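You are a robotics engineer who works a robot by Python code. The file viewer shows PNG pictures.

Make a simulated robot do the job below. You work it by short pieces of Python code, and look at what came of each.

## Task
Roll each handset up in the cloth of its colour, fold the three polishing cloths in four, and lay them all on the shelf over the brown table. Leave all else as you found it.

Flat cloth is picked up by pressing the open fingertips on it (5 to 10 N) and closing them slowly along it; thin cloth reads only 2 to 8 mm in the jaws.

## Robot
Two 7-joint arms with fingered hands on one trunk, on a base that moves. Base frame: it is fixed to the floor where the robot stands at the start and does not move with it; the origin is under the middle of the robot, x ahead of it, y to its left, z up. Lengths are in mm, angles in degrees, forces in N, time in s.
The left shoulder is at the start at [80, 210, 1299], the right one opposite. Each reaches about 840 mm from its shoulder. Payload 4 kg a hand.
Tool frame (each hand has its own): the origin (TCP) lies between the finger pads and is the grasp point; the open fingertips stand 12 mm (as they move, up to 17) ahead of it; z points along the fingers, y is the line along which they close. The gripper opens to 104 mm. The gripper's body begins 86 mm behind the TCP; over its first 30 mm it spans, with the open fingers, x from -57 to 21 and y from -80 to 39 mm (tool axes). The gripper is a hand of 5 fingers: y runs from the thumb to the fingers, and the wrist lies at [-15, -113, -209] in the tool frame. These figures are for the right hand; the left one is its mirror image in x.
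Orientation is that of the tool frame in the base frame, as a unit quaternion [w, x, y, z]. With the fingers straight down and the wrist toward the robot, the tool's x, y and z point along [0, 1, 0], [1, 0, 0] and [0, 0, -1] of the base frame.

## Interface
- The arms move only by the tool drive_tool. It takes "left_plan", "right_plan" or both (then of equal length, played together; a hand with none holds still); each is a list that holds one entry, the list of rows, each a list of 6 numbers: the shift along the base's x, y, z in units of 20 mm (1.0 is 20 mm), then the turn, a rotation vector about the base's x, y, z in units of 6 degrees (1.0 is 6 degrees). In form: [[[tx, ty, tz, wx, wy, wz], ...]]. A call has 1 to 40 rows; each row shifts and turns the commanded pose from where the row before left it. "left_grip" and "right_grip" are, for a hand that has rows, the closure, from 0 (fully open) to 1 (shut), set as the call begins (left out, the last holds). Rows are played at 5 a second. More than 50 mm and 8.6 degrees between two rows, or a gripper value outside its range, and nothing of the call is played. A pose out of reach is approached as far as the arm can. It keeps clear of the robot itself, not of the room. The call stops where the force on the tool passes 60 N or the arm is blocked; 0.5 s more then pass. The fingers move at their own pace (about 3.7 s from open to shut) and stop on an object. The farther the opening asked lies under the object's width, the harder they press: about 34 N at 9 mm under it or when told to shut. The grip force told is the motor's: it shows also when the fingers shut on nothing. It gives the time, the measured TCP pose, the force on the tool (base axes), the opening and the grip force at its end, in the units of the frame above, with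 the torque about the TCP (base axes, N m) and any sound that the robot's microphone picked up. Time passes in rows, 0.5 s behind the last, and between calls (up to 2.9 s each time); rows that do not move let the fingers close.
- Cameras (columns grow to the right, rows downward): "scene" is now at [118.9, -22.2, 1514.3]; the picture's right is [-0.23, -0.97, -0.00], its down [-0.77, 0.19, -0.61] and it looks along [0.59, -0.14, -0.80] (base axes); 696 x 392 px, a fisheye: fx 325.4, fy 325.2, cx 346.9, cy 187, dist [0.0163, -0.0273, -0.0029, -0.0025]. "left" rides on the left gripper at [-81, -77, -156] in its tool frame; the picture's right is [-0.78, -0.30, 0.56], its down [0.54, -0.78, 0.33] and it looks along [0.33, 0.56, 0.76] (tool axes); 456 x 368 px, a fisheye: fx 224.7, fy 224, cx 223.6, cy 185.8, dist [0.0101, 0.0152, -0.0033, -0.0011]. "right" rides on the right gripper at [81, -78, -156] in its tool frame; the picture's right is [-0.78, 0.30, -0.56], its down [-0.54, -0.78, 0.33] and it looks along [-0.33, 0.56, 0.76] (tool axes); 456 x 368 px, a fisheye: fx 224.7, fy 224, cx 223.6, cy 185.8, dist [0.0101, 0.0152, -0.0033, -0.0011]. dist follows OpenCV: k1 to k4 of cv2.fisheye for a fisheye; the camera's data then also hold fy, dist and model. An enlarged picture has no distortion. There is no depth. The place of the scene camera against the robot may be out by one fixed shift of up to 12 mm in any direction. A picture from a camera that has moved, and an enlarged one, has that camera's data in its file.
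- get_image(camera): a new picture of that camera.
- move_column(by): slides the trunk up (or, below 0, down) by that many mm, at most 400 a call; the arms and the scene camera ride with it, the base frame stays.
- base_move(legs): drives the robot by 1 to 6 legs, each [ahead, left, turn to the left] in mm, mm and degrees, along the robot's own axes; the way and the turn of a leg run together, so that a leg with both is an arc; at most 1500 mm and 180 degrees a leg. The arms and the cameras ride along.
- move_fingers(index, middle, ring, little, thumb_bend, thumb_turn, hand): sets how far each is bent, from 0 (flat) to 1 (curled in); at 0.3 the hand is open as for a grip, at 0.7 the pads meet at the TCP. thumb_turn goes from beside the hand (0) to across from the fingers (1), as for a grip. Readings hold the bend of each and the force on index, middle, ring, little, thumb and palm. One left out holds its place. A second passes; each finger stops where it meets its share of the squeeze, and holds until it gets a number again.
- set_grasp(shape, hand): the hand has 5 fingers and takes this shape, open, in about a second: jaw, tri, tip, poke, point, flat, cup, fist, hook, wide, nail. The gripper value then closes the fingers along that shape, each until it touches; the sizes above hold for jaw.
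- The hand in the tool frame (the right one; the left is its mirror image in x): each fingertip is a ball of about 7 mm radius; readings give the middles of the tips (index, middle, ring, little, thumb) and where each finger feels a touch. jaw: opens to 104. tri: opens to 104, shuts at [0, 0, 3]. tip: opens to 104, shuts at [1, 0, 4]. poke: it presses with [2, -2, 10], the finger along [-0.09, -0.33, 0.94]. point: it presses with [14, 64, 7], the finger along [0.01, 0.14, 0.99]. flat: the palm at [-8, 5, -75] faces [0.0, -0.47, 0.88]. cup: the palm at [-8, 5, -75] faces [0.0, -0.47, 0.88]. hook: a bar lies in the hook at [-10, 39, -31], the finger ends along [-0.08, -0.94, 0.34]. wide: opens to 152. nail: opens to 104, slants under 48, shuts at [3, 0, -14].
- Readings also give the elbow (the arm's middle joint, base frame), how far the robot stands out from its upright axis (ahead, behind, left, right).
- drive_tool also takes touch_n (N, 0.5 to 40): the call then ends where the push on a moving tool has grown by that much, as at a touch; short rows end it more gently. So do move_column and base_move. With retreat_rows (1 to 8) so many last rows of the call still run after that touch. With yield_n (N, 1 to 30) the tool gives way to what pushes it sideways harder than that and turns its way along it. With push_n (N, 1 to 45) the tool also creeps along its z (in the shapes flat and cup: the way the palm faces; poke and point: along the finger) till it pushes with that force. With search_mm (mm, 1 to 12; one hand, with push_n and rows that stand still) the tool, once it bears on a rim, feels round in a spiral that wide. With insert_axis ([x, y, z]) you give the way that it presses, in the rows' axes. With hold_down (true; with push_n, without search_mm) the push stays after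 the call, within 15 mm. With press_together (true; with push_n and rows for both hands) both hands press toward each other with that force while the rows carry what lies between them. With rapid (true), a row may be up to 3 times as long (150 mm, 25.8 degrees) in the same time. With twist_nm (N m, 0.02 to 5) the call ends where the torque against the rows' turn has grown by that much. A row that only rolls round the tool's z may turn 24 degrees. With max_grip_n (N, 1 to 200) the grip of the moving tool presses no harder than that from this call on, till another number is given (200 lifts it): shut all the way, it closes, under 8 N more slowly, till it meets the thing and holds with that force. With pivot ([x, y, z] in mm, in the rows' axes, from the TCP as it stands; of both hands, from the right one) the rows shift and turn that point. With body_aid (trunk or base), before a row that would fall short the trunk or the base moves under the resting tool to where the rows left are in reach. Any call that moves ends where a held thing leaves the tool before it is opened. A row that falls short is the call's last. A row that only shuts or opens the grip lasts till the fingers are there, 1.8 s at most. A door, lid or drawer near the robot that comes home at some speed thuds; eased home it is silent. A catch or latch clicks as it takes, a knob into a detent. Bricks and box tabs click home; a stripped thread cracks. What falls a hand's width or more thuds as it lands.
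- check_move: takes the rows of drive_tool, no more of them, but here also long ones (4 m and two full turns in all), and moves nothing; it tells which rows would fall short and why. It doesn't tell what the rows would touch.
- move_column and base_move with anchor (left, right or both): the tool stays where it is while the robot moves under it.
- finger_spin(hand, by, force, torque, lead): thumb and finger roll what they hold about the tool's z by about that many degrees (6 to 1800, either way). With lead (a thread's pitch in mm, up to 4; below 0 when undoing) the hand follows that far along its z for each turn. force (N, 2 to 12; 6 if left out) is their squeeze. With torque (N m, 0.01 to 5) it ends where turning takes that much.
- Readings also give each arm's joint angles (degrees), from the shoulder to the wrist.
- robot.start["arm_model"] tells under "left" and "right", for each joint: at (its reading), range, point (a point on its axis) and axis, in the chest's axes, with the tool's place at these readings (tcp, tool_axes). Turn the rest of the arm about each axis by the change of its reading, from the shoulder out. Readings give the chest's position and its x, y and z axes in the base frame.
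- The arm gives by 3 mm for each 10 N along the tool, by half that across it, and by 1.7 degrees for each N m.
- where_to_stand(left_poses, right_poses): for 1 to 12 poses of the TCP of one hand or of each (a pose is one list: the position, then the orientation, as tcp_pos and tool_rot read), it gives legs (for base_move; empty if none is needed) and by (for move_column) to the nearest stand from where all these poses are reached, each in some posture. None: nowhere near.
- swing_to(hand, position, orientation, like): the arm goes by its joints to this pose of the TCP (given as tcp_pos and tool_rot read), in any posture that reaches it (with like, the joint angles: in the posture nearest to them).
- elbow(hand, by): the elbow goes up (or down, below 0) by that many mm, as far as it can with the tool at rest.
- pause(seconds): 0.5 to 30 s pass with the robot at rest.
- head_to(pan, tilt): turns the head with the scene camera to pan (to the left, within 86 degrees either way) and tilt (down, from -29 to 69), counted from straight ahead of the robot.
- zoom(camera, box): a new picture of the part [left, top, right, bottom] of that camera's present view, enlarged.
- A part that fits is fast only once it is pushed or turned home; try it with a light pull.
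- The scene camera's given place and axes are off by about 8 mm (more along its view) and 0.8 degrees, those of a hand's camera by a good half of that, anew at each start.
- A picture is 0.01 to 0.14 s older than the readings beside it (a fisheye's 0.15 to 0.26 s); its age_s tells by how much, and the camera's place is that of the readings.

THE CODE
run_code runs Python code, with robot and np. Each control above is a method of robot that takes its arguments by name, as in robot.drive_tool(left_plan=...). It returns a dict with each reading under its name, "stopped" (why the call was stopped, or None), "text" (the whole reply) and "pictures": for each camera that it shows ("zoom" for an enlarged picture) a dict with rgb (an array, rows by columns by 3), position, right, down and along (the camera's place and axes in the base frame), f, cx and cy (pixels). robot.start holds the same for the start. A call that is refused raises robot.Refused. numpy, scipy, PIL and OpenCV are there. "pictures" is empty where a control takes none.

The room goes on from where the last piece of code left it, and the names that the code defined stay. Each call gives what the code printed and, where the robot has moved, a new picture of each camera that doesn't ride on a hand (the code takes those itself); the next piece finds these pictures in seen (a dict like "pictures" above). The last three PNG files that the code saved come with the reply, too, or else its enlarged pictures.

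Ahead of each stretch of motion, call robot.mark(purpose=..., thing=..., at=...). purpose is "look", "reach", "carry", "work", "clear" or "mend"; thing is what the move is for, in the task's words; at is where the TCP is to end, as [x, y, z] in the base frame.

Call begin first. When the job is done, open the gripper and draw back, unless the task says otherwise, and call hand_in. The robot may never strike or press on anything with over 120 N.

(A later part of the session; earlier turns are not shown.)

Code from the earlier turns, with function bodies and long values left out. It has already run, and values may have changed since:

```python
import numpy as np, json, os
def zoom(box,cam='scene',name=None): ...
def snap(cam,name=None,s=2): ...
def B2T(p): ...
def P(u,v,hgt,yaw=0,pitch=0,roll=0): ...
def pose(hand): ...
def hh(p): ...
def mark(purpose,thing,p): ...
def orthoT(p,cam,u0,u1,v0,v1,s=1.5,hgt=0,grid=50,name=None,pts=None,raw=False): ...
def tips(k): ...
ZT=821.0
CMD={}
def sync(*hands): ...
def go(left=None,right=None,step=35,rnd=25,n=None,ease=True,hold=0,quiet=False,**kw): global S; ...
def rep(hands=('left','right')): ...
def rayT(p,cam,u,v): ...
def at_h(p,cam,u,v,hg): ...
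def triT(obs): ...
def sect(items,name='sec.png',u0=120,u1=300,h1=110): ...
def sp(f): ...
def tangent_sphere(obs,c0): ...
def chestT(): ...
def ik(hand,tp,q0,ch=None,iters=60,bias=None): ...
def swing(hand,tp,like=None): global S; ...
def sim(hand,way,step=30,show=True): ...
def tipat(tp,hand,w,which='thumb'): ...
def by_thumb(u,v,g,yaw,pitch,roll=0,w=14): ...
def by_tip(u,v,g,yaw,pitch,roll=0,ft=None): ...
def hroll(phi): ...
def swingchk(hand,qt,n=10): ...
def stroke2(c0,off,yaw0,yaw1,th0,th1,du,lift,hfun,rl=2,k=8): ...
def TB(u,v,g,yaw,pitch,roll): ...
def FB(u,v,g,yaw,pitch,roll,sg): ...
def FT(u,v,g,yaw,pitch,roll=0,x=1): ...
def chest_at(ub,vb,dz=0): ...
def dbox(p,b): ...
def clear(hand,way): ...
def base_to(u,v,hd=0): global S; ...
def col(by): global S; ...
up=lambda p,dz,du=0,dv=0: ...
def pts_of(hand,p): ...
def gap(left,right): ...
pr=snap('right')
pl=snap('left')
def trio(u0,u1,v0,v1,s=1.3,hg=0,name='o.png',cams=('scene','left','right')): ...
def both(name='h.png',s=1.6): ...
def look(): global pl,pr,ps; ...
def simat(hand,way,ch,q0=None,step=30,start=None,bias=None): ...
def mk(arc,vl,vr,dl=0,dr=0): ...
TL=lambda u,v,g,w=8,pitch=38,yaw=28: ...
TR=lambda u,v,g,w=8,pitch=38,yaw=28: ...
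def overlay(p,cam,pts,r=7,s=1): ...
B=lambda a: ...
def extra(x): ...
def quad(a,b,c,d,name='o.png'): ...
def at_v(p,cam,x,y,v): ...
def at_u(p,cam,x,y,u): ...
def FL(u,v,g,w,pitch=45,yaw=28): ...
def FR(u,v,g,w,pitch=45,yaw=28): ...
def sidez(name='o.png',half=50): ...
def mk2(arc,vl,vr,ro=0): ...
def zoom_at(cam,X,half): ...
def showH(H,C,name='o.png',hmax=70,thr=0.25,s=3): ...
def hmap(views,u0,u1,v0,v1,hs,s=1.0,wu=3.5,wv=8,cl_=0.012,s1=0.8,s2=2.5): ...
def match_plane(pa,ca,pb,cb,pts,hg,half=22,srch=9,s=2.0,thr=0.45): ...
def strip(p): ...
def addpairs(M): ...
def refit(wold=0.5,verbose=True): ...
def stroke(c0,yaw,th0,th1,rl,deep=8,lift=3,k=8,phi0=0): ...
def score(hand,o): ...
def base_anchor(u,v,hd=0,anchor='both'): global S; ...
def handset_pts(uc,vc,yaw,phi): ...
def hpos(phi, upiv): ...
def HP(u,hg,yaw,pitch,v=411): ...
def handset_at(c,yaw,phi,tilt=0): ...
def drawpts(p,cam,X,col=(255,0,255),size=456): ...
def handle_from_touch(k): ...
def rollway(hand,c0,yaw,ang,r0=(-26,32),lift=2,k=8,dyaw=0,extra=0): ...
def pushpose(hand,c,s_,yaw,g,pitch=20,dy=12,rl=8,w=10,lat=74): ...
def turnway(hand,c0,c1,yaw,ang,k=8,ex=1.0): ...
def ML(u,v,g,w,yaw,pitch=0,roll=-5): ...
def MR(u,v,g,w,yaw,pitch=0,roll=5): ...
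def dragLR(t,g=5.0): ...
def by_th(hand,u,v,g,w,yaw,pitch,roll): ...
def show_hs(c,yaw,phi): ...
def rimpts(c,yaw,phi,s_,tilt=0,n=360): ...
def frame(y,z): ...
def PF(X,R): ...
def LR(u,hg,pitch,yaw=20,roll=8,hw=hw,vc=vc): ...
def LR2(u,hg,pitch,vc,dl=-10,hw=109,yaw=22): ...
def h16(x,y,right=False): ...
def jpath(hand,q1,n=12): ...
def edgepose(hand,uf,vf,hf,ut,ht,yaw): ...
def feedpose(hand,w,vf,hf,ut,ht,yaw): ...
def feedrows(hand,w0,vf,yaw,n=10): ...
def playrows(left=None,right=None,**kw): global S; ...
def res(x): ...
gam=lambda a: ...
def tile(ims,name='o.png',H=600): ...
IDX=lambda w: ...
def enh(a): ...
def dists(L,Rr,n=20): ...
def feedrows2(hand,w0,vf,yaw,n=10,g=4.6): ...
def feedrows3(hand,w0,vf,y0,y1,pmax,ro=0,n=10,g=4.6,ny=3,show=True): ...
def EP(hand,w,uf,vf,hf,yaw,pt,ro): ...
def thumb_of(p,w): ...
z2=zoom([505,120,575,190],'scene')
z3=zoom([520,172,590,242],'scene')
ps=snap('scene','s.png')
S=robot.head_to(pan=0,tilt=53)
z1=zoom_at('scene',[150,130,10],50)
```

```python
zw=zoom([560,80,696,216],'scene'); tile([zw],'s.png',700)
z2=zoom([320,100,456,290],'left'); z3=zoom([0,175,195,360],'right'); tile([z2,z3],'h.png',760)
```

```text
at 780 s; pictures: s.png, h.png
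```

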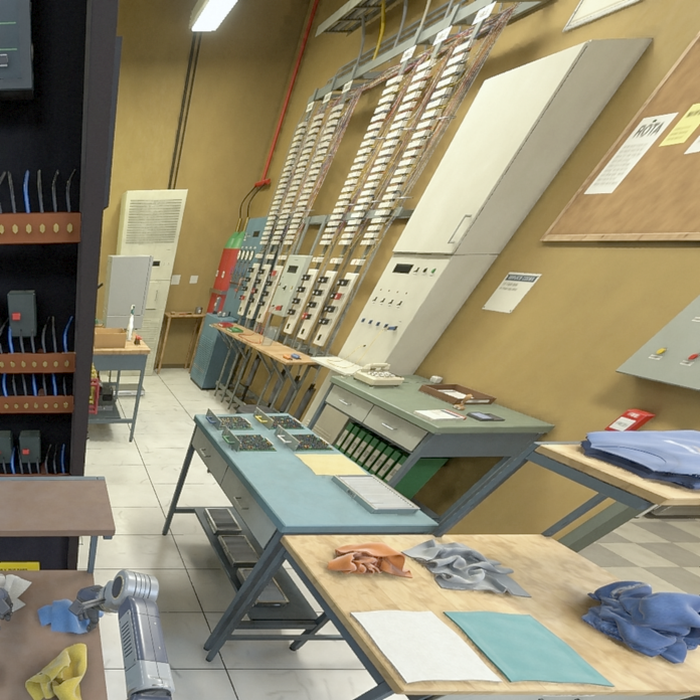

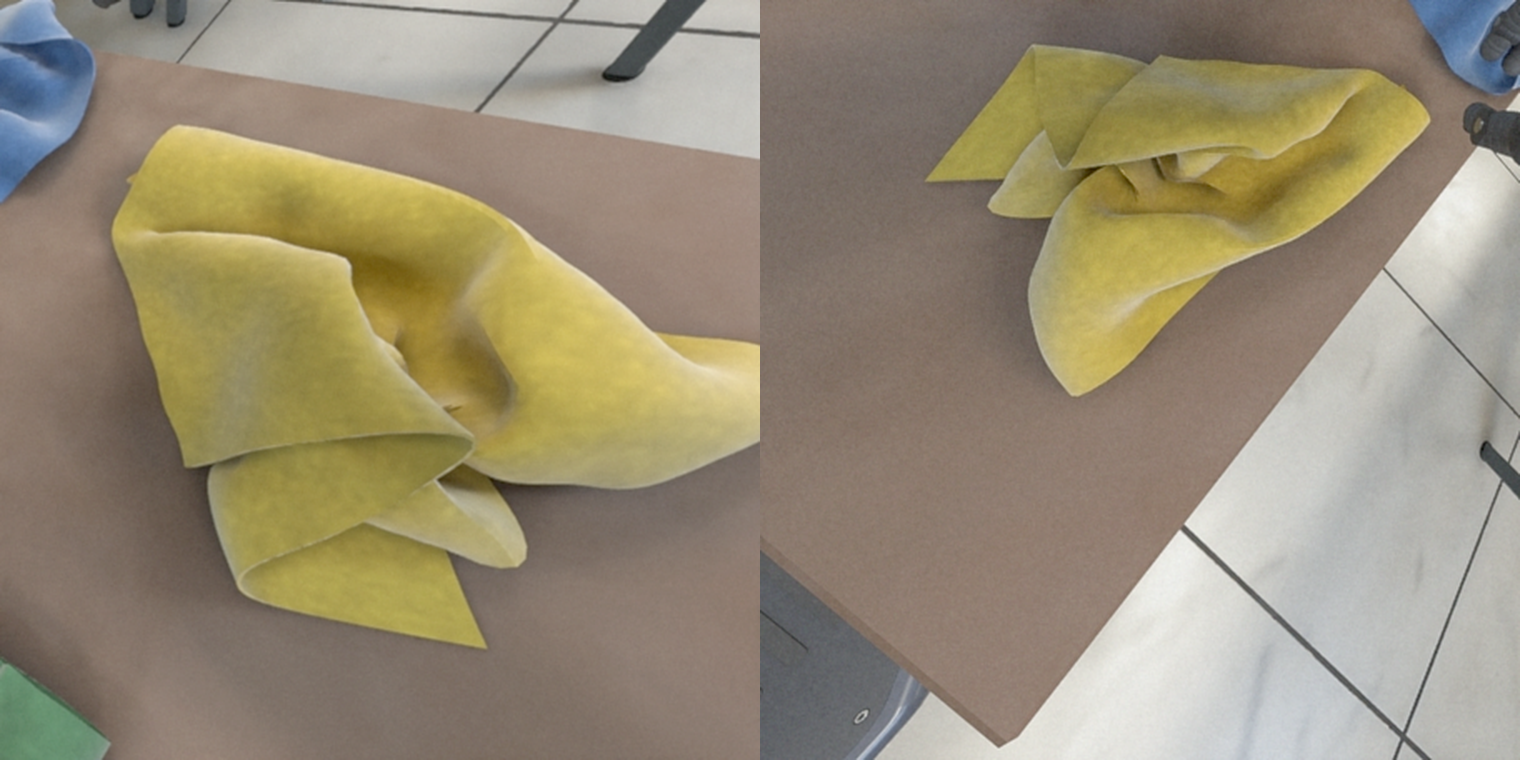

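```python
def T3(*obs):
    # obs: (pic, cam, x, y, shown height)
    return triT([(p,c,x*p['rgb'].shape[0]/H,y*p['rgb'].shape[0]/H) for p,c,x,y,H in obs])
pts={}
for n,a,b,c in [('c1',(241,639),(486,648),(165,182)),('L',(148,478),(240,590),(273,46)),('R',(362,447),(474,443),(306,167)),('c2',(238,396),(184,466),(402,56)),('c4',(552,147),(128,181),(645,87)),('lobe',(318,600),(523,562),(228,207))]:
    X,e_=T3((z1,'scene',*a,800),(z2,'left',*b,760),(z3,'right',*c,760)); pts[n]=X; print(n,X,e_)
print('c3',T3((z1,'scene',597,662,800),(z3,'right',315,396,760)))
print('far',T3((z1,'scene',651,153,800),(z2,'left',175,127,760),(z3,'right',668,118,760)))
print(np.linalg.norm(pts['c1']-pts['L']),np.linalg.norm(pts['R']-pts['L']),np.linalg.norm(pts['R']-pts['c2']))
```

```text
c1 [ 65.9 175.8   3.5] [1.5 0.8 1.8]
L [115.6 207.   14.5] [0.7 0.4 0.5]
R [103.2 139.5  53.8] [1.2 0.7 1.7]
c2 [150.9 179.6   5.4] [2.  0.7 1.7]
c4 [245.   75.6  14.3] [2.6 0.5 2.9]
lobe [ 74.4 151.4  13.8] [2.3 1.1 1.7]
c3 (array([55.7, 68.7, 11.8]), array([1.7, 1.7]))
far (array([241.9,  44.3,  17. ]), array([0.5, 1.3, 1.3]))
59.674670536071716 79.01339935220702 78.93173527059612
at 780 s; pictures: none, as the robot has not moved
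```

```python
w=38; sync()
for yw in (0,8,-8):
    gl=EP('left',w,98,185,4.4,yw,-5,0)
    way=[P(150,215,115,-10,-2,0),up(gl,45,du=-14),up(gl,12,du=-8),gl,EP('left',w,33,185,4.4,yw,-5,0),EP('left',w,31,185,4.0,yw,24,0),EP('left',w,9,185,4.0,yw,25,0),EP('left',0,-4,185,10,yw,35,0),P(20,190,150,-yw,25,0),P(90,200,340,-10,30,0)]
    o=sim('left',way,step=15,show=False); print(yw,score('left',o),'j6',o[:,5].min().round(),o[:,5].max().round(),'j5',o[:,4].min().round(),o[:,4].max().round())
gap(way[:4],[CMD['right']])
```

```text
0 (24, 6, 0) j6 -76.0 -49.0 j5 -76.0 -1.0
8 (24, 8, 0) j6 -76.0 -38.0 j5 -81.0 -1.0
-8 (24, 5, 0) j6 -76.0 -58.0 j5 -74.0 -1.0
hand gap min 43 at 12 end 100
at 780 s; pictures: none, as the robot has not moved
```

```python
yw=4
gl=EP('left',w,98,185,4.4,yw,-5,0)
mark('reach','yellow polishing cloth',gl)
go(left=[P(150,215,110,-12,-2,0),up(gl,48,du=-16),up(gl,11,du=-7)],step=24,rnd=15,left_grip=1-w/104)
look(); both(); z1=zoom_at('left',[90,180,10],55); z2=zoom_at('right',[90,180,10],45); tile([z1,z2],'o.png',650); print(tips('left'))
```

```text
L [ 64.4 173.6  22.3] ypr [-4.2 -5.1  0.2] F [ 0.2  0.3 -0.9] w 37.6 gf 0.1 ff [0.0, 0.0, 0.0, 0.0, 0.0, 0.1] q [-52, 14, 32, 83, -17, -64, 18]
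[[ 88.9 162.3  15.7]
 [ 89.6 181.2  15.5]
 [ 63.5 198.2  77.8]
 [ 64.  209.6  85.4]
 [ 37.4 175.7  22.2]]
at 783 s; pictures: scene, h.png, o.png
```

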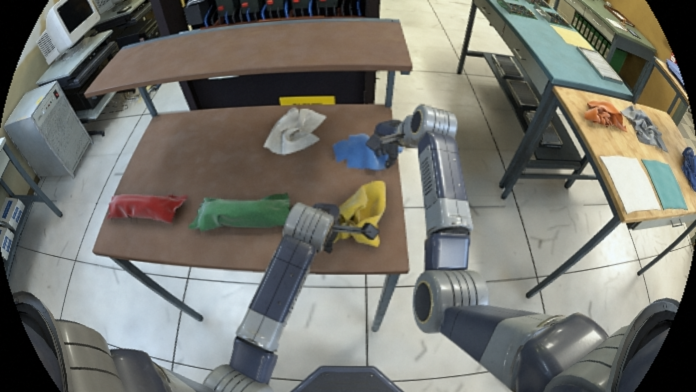

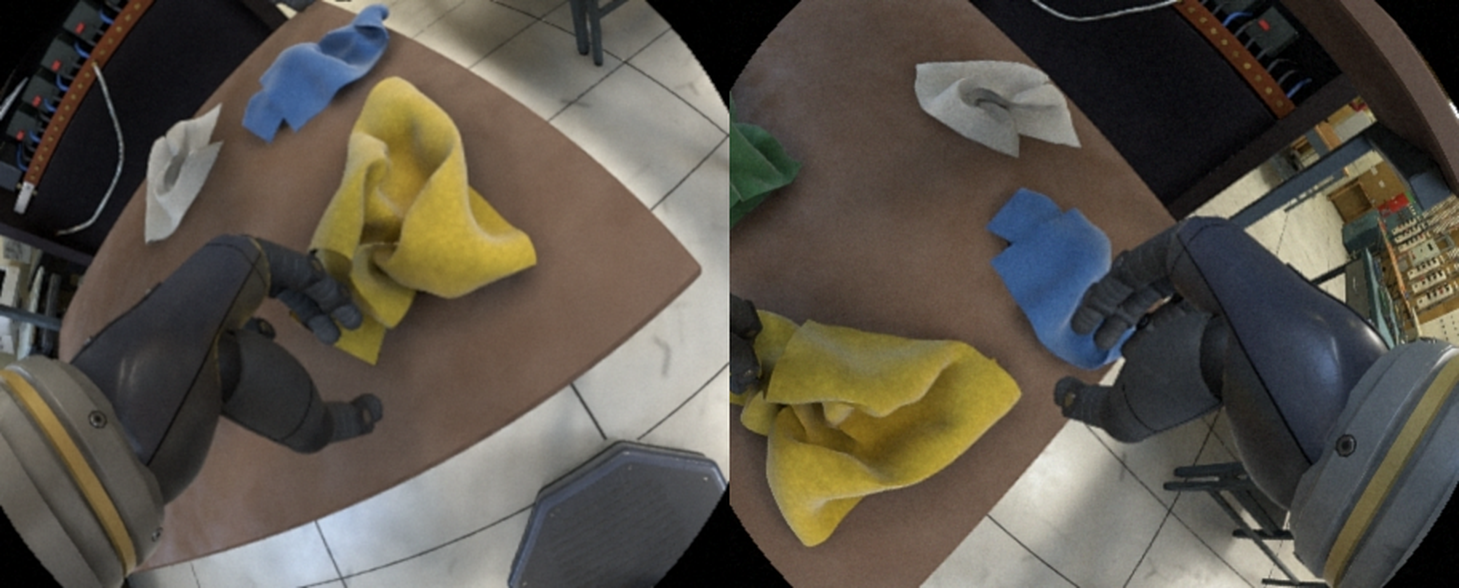

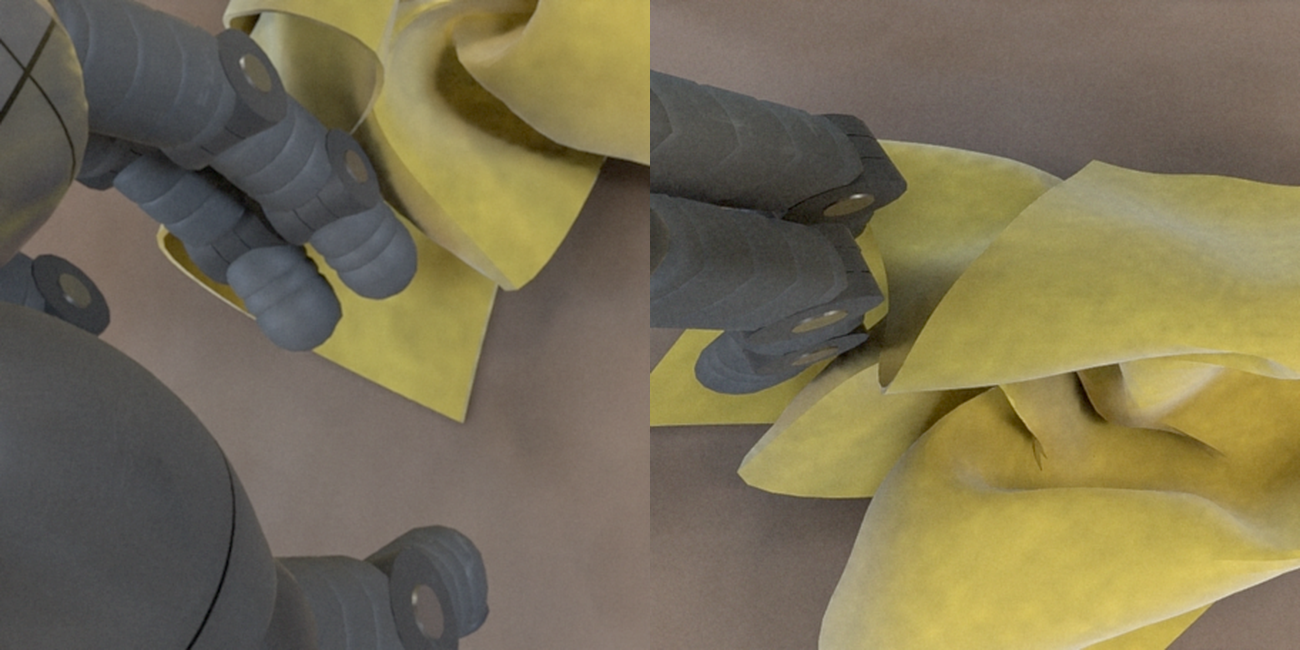

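```python
gl=EP('left',w,97,189,4.6,yw,-5,0)
mark('work','yellow polishing cloth',EP('left',w,33,189,4.6,yw,-5,0))
go(left=[gl],n=4,hold=1)
go(left=[EP('left',w,33,189,4.6,yw,-5,0)],step=11)
look(); both(); z1=zoom_at('left',[25,180,5],55); tile([z1],'o.png',650); print(tips('left'))
```

```text
L [ 70.7 177.   13.5] ypr [-4.2 -4.8  0. ] F [-1.8 -1.3  2.5] w 38.8 gf 0.0 ff [0.0, 0.1, 0.0, 0.0, 0.1, 0.0] q [-51, 15, 32, 80, -17, -62, 17]
L [  6.9 177.4  14.1] ypr [-4.2 -4.5  0.1] F [1.8 0.2 3.7] w 37.6 gf 0.0 ff [0.1, 0.1, 0.0, 0.1, 0.0, 0.2] q [-58, 2, 28, 92, -16, -65, 28]
[[ 30.5 167.6   7.7]
 [ 33.6 182.8   7. ]
 [  5.5 202.3  69.5]
 [  5.9 213.6  77. ]
 [-20.1 179.4  13.7]]
at 787 s; pictures: scene, h.png, o.png
```

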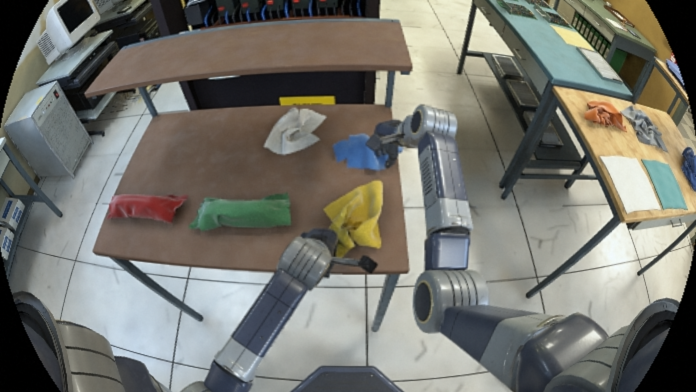

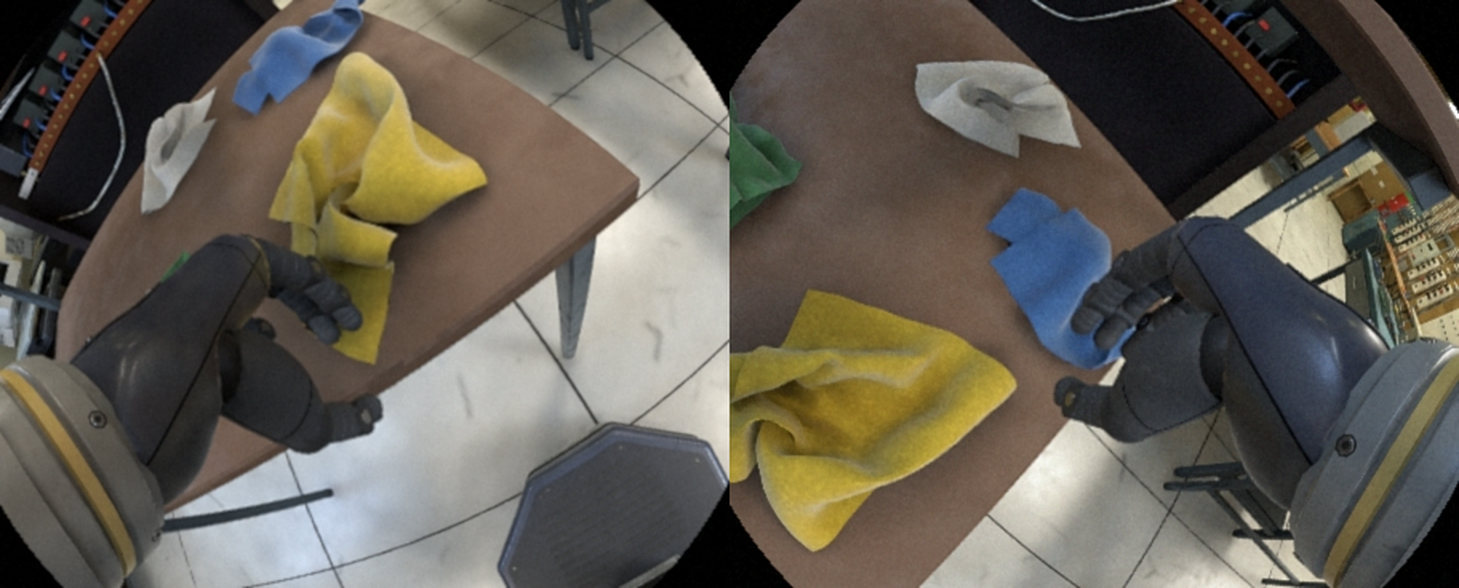

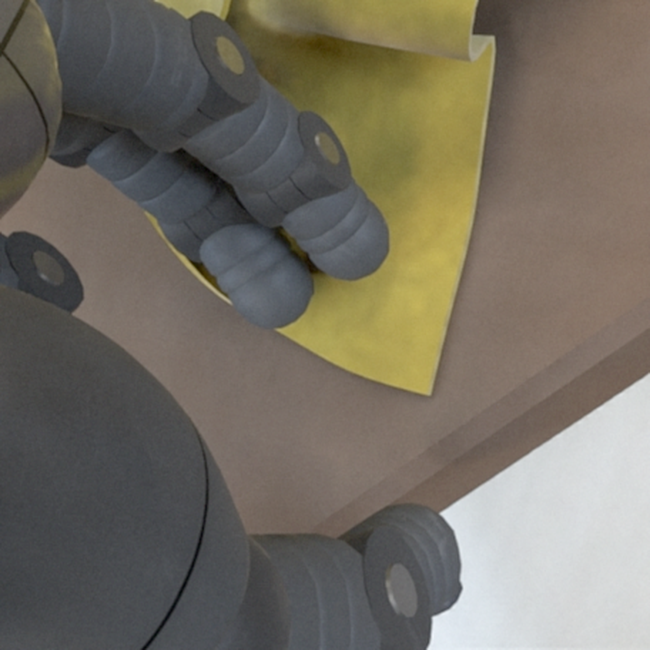

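```python
def AH(p,cam,x,y,H,hg): 
    k_=p['rgb'].shape[0]/H; return at_h(p,cam,x*k_,y*k_,hg)
print('c1',AH(z1,'left',432,395,650,3),AH(z1,'left',494,40,650,5),AH(z1,'left',275,330,650,3))
print('c2',triT([(pl,'left',*h16(269,219)),(pr,'right',*h16(808,290,True)),(ps,'scene',323.5,209)]))
trio(-30,280,0,260,s=1.8,hg=2)
```

```text
c1 [  2.9 170.7   3. ] [ 47.1 131.6   5. ] [ 29.4 191.9   3. ]
c2 (array([165.4, 200.7,   0.8]), array([1.6, 1.7, 3.1]))
at 787 s; pictures: o.png
```

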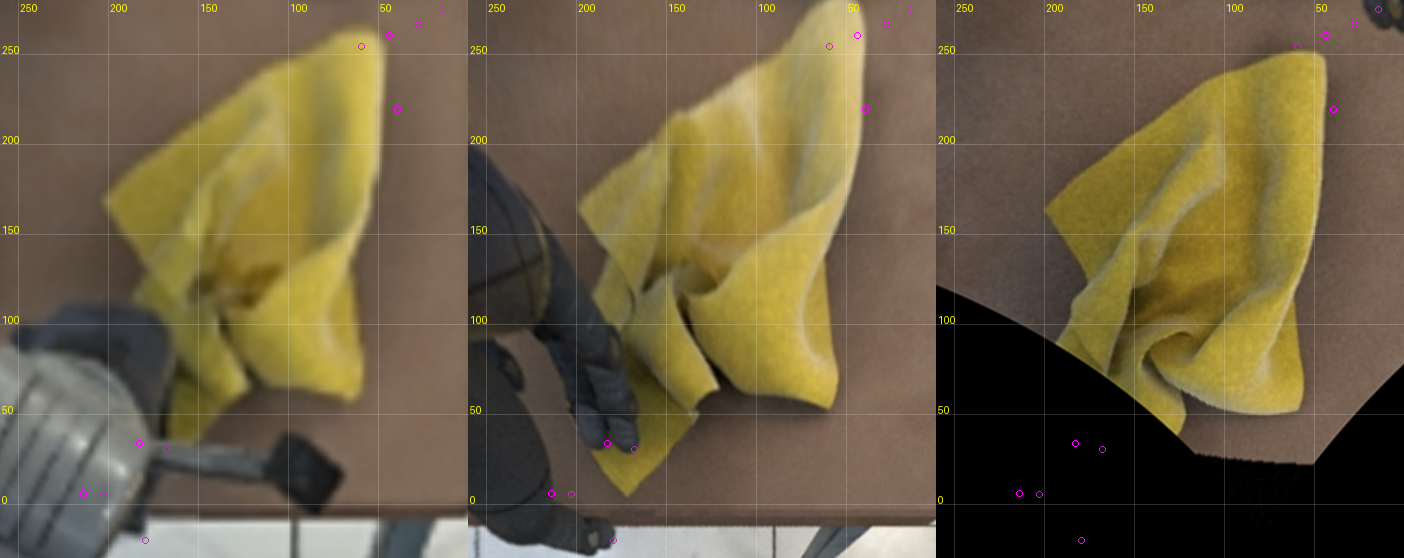

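```python
vf=188
way=[EP('left',w,31,vf,4.2,yw,8,0),EP('left',w,27,vf,4.0,yw-2,25,0),EP('left',w,8,vf,4.0,yw-3,26,0)]
go(left=way,step=18,rnd=5)
look(); z1=zoom_at('left',[-5,175,0],50); z2=zoom_at('scene',[-5,175,0],25); tile([z1,z2],'o.png',650); print(tips('left'))
```

```text
L [-16.8 176.   -0.5] ypr [-1.3 26.5  0.3] F [ 0.5 -0.3  3.9] w 38.8 gf 0.1 ff [0.1, 0.0, 0.1, 0.0, 0.0, 0.0] q [-69, -15, 12, 87, -66, -51, 91]
[[  7.9 167.    7.6]
 [  8.9 184.1   8.5]
 [-47.6 201.1  45.4]
 [-51.6 212.6  51.7]
 [-39.9 176.6 -14.8]]
at 790 s; pictures: scene, o.png
```

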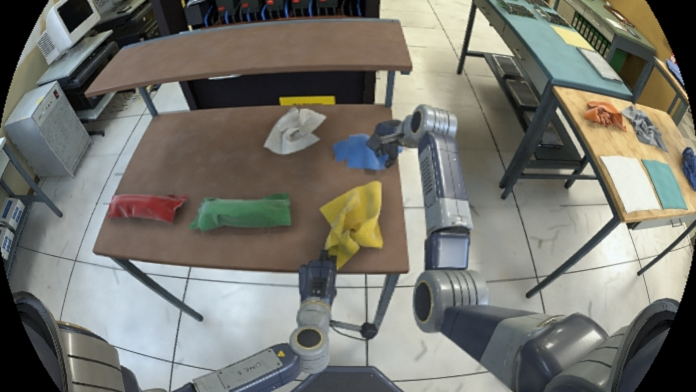

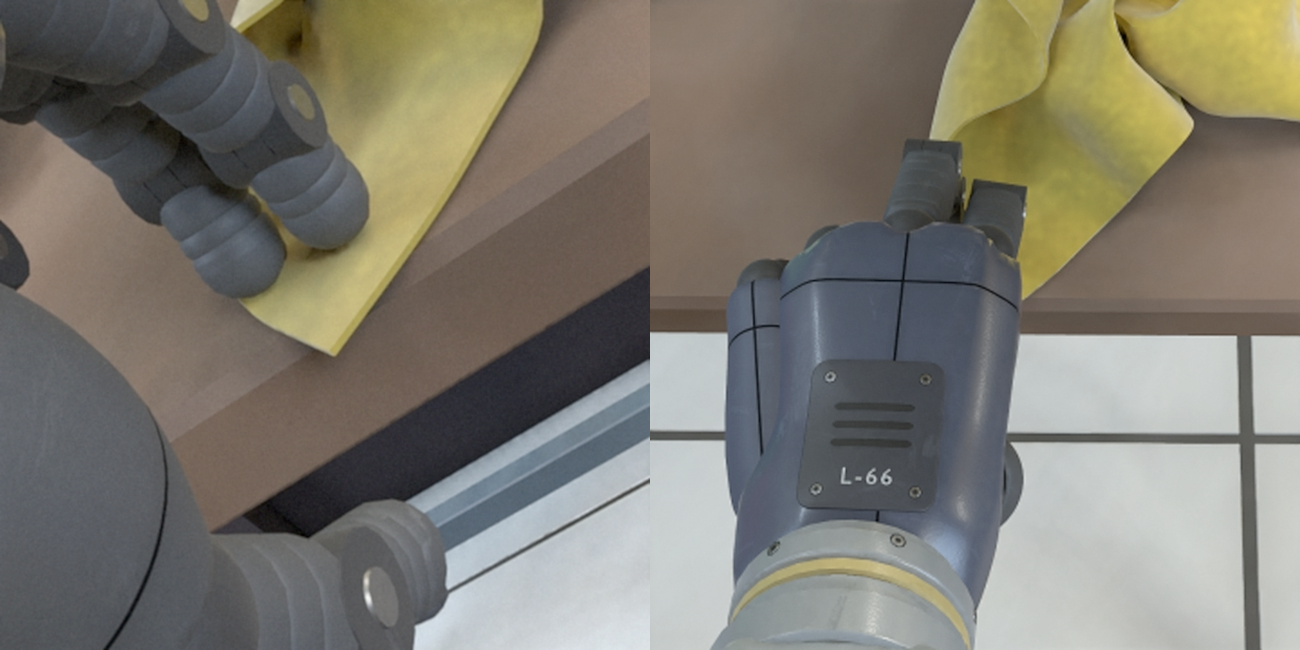

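```python
for h_ in (0,3,6): print(h_,AH(z1,'left',335,355,650,h_),AH(z1,'left',243,302,650,h_),AH(z1,'left',430,232,650,h_))
print('edge',AH(z1,'left',420,300,650,-3),AH(z1,'left',420,268,650,0))
```

```text
0 [-15.4 173.9   0. ] [ 10.3 191.9   0. ] [ -2.5 155.7   0. ]
3 [-19.6 171.5   3. ] [  5.4 189.1   3. ] [ -7.1 153.9   3. ]
6 [-23.8 169.2   6. ] [  0.4 186.3   6. ] [-11.7 152.2   6. ]
edge [-11.  160.7  -3. ] [ -8.8 158.2   0. ]
at 790 s; pictures: none, as the robot has not moved
```

```python
sched=[(33,6,4.0,27),(27.4,4,4.0,28.5),(21.8,2.5,4.0,30),(16.2,1,4.0,32),(10.6,-1,4.0,34),(5,-4,4.4,35),(-0.6,-7,5.5,35),(-1,-8,7,35),(-1,-8,8,35),(-1,-8,8,35),(-1,-8,8,35),(-1,-8,8,35)]
Lr=[EP('left',w_,u,vf,h_,1,p,0) for w_,u,h_,p in sched]
print([thumb_of(p,s[0]).round().tolist() for p,s in zip(Lr,sched)])
playrows(left=Lr,left_grip=1,max_grip_n=11)
look(); z1=zoom_at('left',[-12,175,5],40); tile([z1],'o.png',650); print(tips('left'))
```

```text
[[-38.0, 178.0, -17.0], [-34.0, 178.0, -15.0], [-30.0, 178.0, -13.0], [-27.0, 177.0, -11.0], [-23.0, 177.0, -9.0], [-22.0, 177.0, -6.0], [-20.0, 177.0, -2.0], [-21.0, 177.0, 0.0], [-21.0, 177.0, 1.0], [-21.0, 177.0, 1.0], [-21.0, 177.0, 1.0], [-21.0, 177.0, 1.0]]
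L [-16.8 175.7   7.3] ypr [-1.  34.9 -0. ] F [0.5 0.  0. ] w 2.7 gf 11.1 ff [0.0, 0.0, 0.0, 0.1, 0.1, 0.0] q [-70, -16, 10, 84, -80, -55, 105]
[[-12.  166.    6.1]
 [  1.2 184.6  16.7]
 [-55.3 201.6  51.7]
 [-59.3 212.7  54.6]
 [-16.9 178.    5.7]]
at 793 s; pictures: scene, o.png
```

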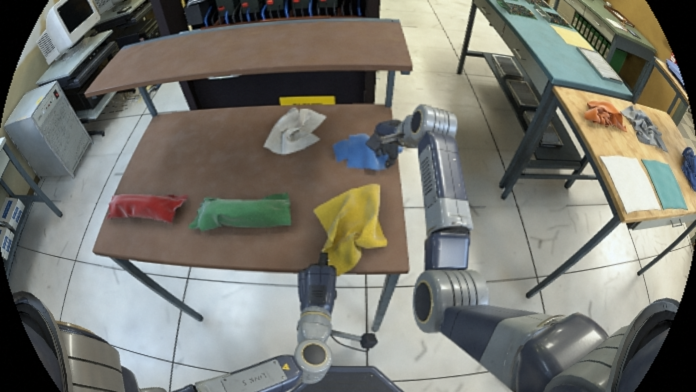

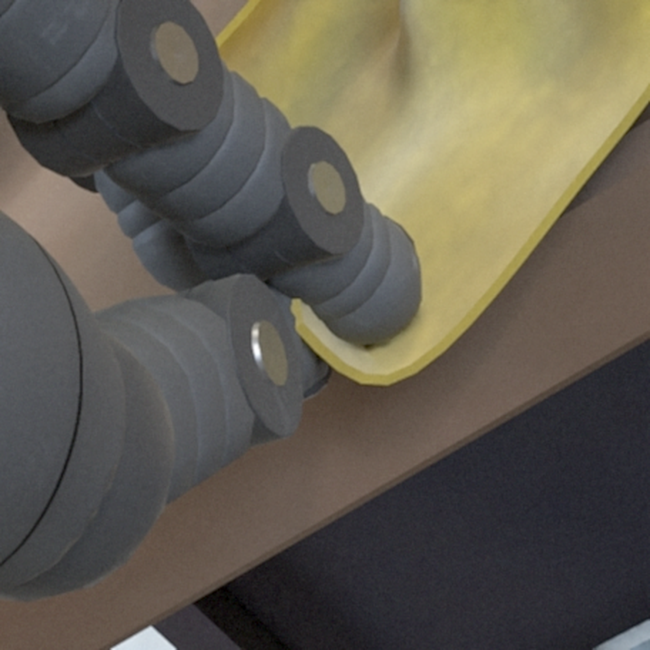

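```python
sync()
L=[P(0,178,45,-3,32,0),P(55,185,170,-8,28,0),P(105,195,335,-14,26,0)]
Rr=[P(200,0,130,20,8,15),P(130,-40,150,12,8,40)]
gap(L,Rr); print(score('left',sim('left',L)),score('right',sim('right',Rr)))
mark('work','yellow polishing cloth',L[-1])
go(left=L,right=Rr,step=24,right_grip=1-36/104)
look(); both()
```

```text
hand gap min 172 at 12 end 247
end [-50.  32.  36. 118. -12. -80. -13.   0.] min [-70. -17.  10.  83. -80. -80. -13.   0.] max [-50.  32.  38. 119. -12. -46. 105.   0.] elbow [-253.4  227.7  229.8]
end [ -4.  27.  36.  77.  42. -87. -29.   0.] min [-15.  27.  18.  58.   5. -87. -33.   0.] max [ -4.  42.  36.  77.  42. -63. -24.   0.] elbow [-216.7  -51.7  217.5]
(28, 12, 0) (28, 7, 0)
L [105.8 194.7 335.7] ypr [-14.2  26.2   0.1] F [-0.3  0.2 -2.1] w 2.3 gf 11.4 ff [0.0, 0.0, 0.0, 0.0, 0.0, 0.0] q [-50, 32, 37, 118, -12, -80, -13]
R [130.1 -40.5 149.9] ypr [12.1  7.9 40.2] F [-1.2  0.1 -0.8] w 35.3 gf 0.1 ff [0.0, 0.1, 0.1, 0.0, 0.1, 0.0] q [-4, 26, 35, 78, 42, -87, -29]
at 797 s; pictures: scene, h.png
```

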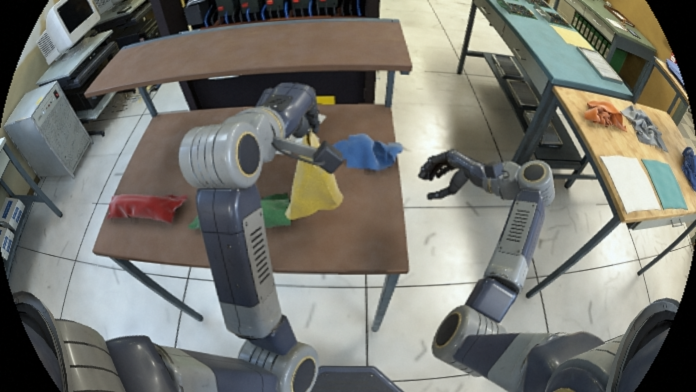

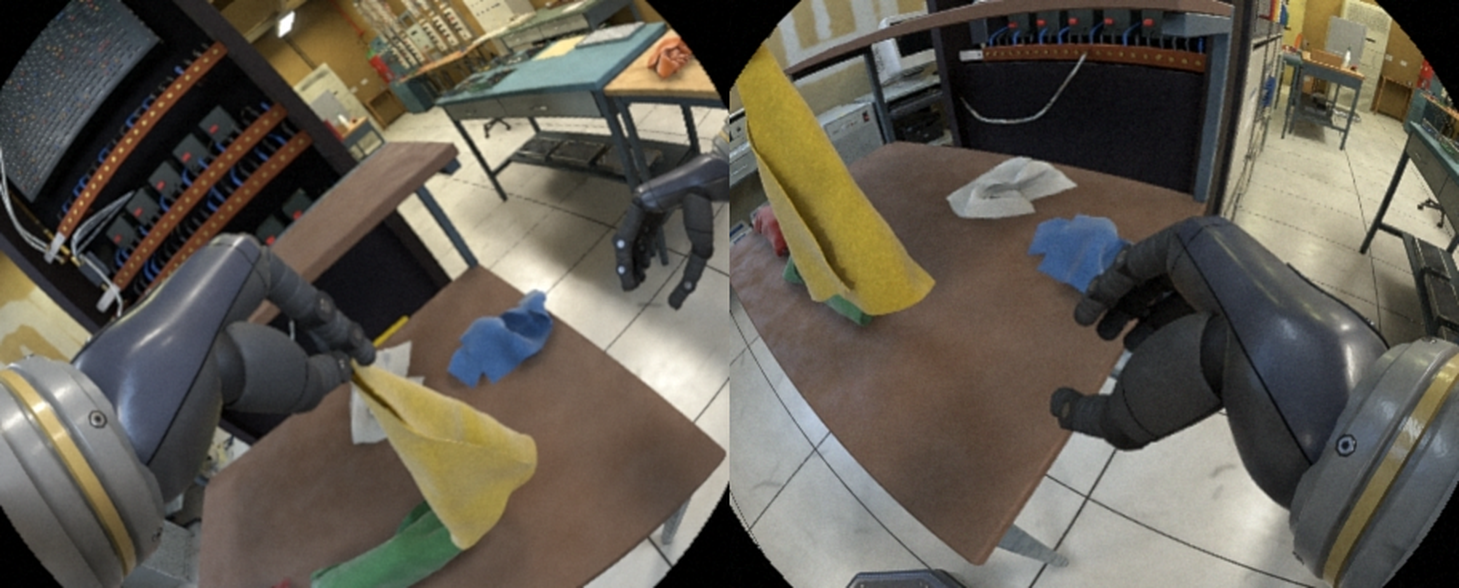

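```python
look(); z1=zoom([262,120,372,230],'scene'); z2=zoom([205,205,355,355],'left'); z3=zoom([0,40,170,210],'right')
tile([z1,z2],'o.png',750); tile([z3],'h.png',750)
```

```text
at 801 s; pictures: o.png, h.png
```

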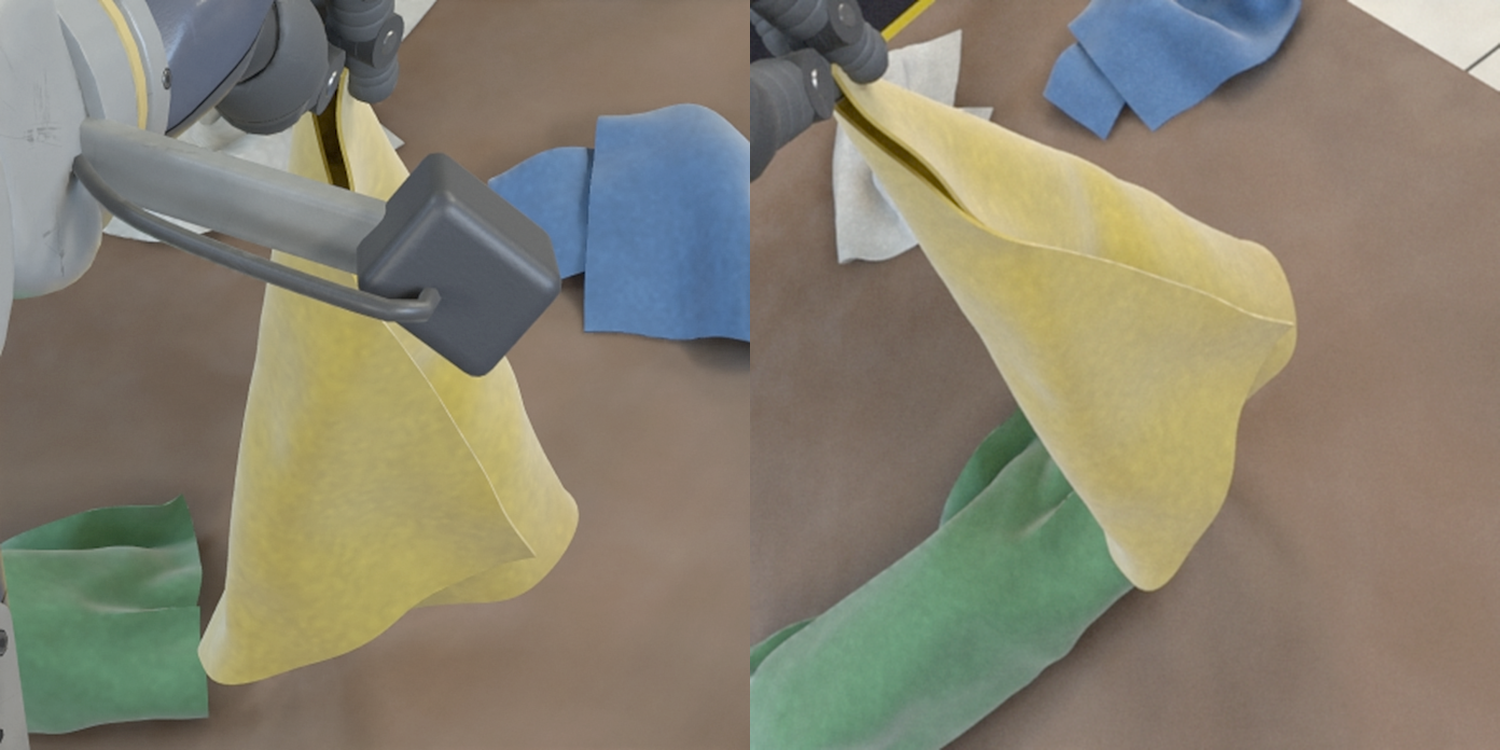

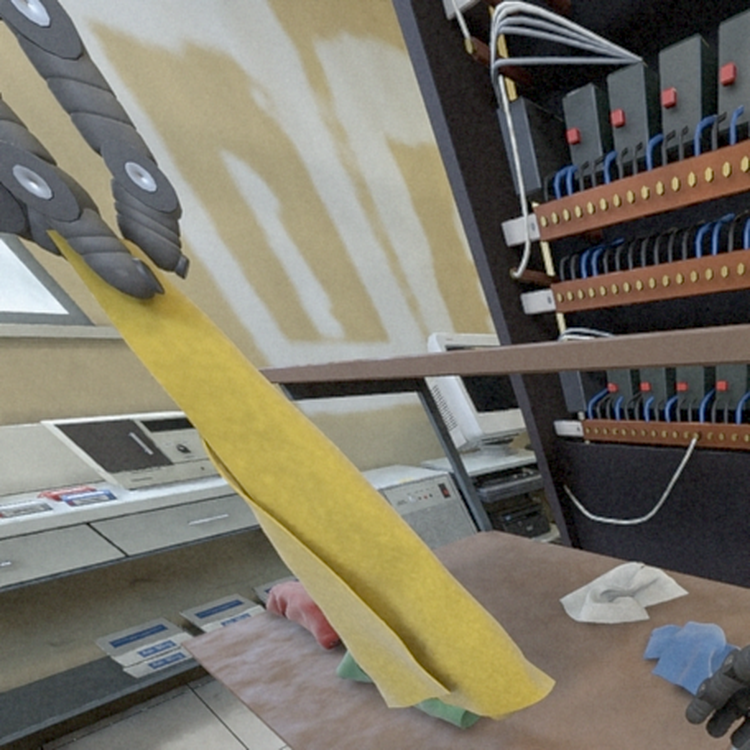

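```python
print('c2',T3((z1,'scene',535,557,750),(z2,'left',543,324,750),(z3,'right',450,692,750)))
print('Llobe',T3((z1,'scene',215,682,750),(z2,'left',400,590,750)))
print('Rlobe',T3((z1,'scene',575,505,750),(z2,'left',505,245,750),(z3,'right',555,682,750)))
print('low',T3((z1,'scene',520,597,750),(z3,'right',495,716,750)))
z4=zoom([50,150,160,230],'right'); tile([z4],'o.png',600)
```

```text
c2 (array([ 97.1, 151.2, 139.2]), array([1.4, 1.1, 0.3]))
Llobe (array([ 77.3, 256.2,  93.8]), array([2.5, 2.5]))
Rlobe (array([161.7, 141.1,  87.4]), array([ 5.5,  4.8, 10.2]))
low (array([114.9, 159.4,  89.6]), array([0.1, 0.1]))
at 802 s; pictures: o.png
```

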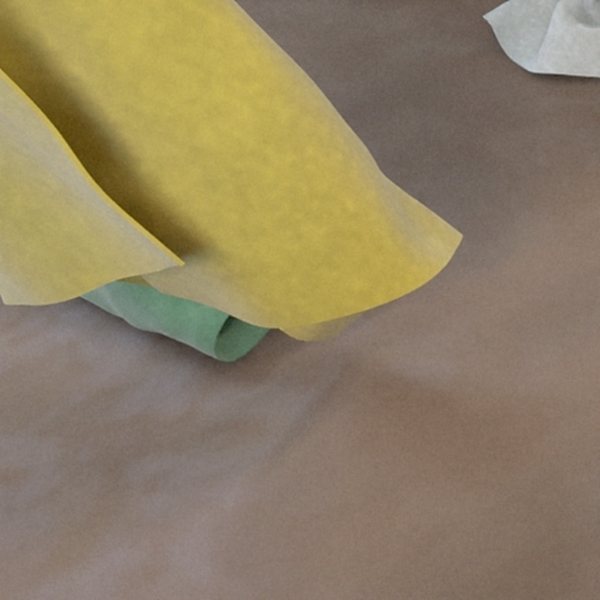

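```python
L=[P(128,200,292,-16,26,0),P(95,205,258,-20,28,0),P(35,210,232,-24,30,0)]
print(score('left',sim('left',L)))
mark('work','yellow polishing cloth',L[-1])
go(left=L,step=18)
look(); both(); z1=zoom([262,140,402,280],'scene'); tile([z1],'o.png',750)
```

```text
end [-56.  -9.  40. 125.  12. -51.  -5.   0.] min [-56.  -9.  37. 113. -12. -80. -15.   0.] max [-49.  32.  42. 125.  12. -51.  -5.   0.] elbow [-385.1  393.   198.8]
(22, 10, 0)
L [ 35.5 211.  232.8] ypr [-24.   29.8   0.1] F [ 0.8 -0.4 -1.5] w 1.5 gf 11.2 ff [0.0, 0.1, 0.1, 0.0, 0.0, 0.1] q [-53, -9, 38, 126, 13, -52, -6]
at 805 s; pictures: scene, h.png, o.png
```

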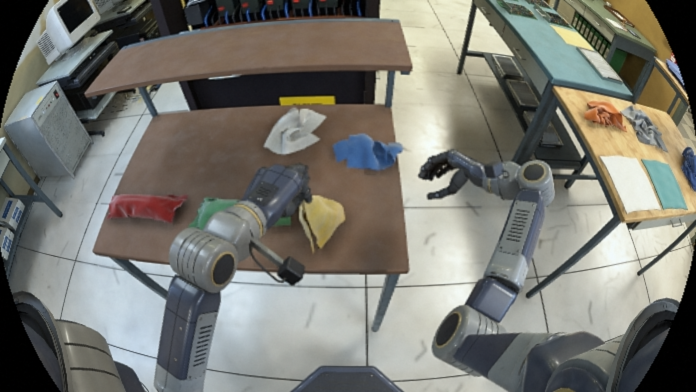

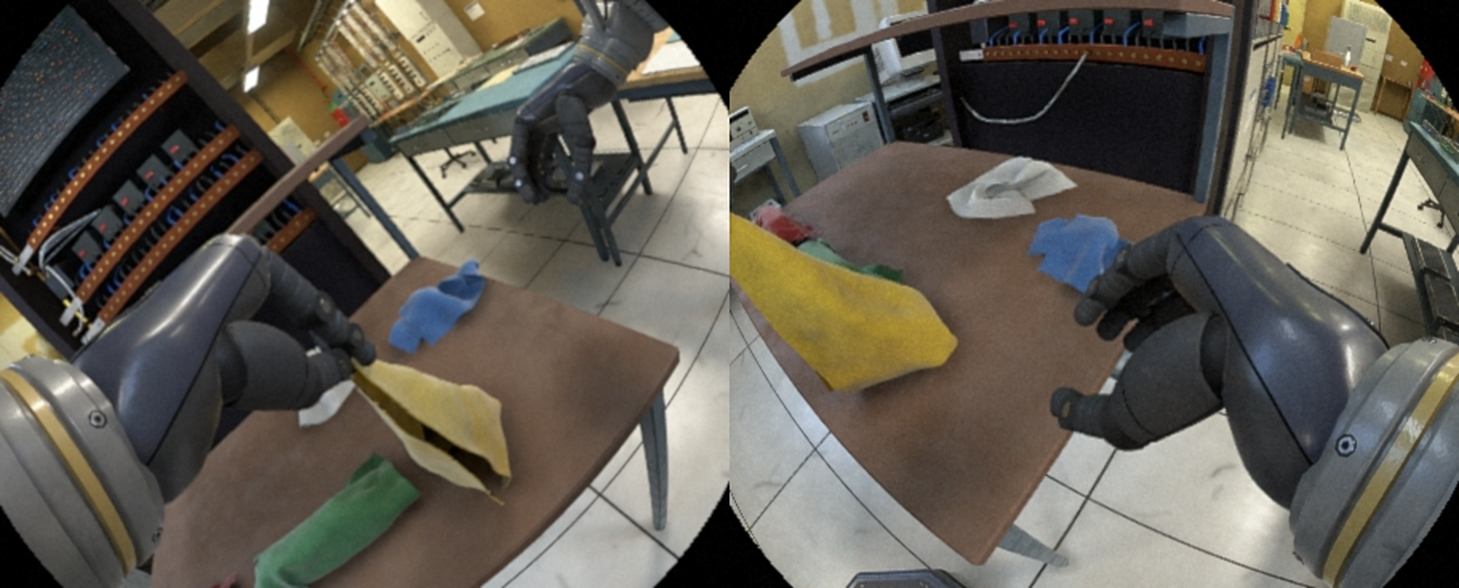

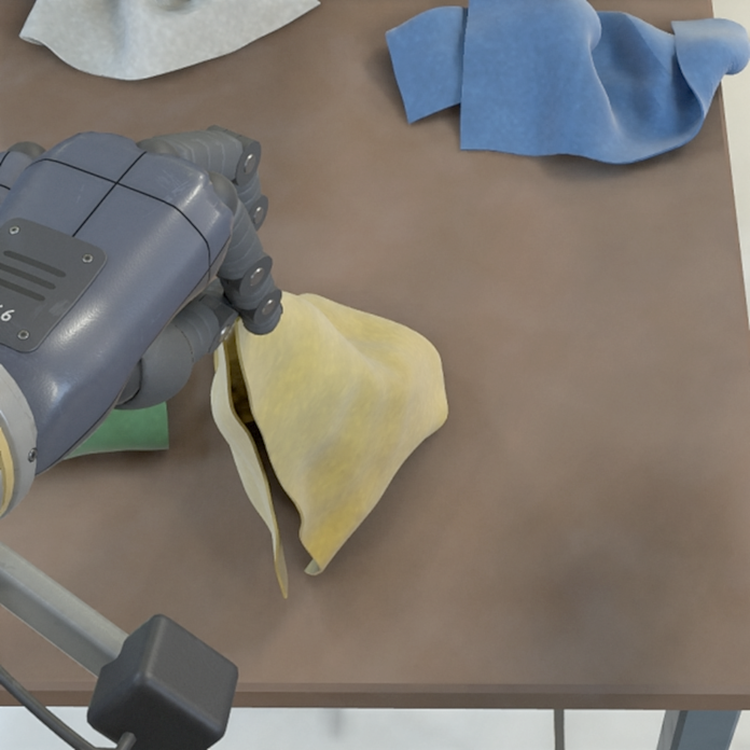

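```python
look(); z1=zoom([285,190,355,260],'scene'); z2=zoom([215,215,335,335],'left'); z3=zoom([0,130,150,260],'right')
tile([z1,z2],'o.png',750); tile([z3],'h.png',750)
```

```text
at 805 s; pictures: o.png, h.png
```

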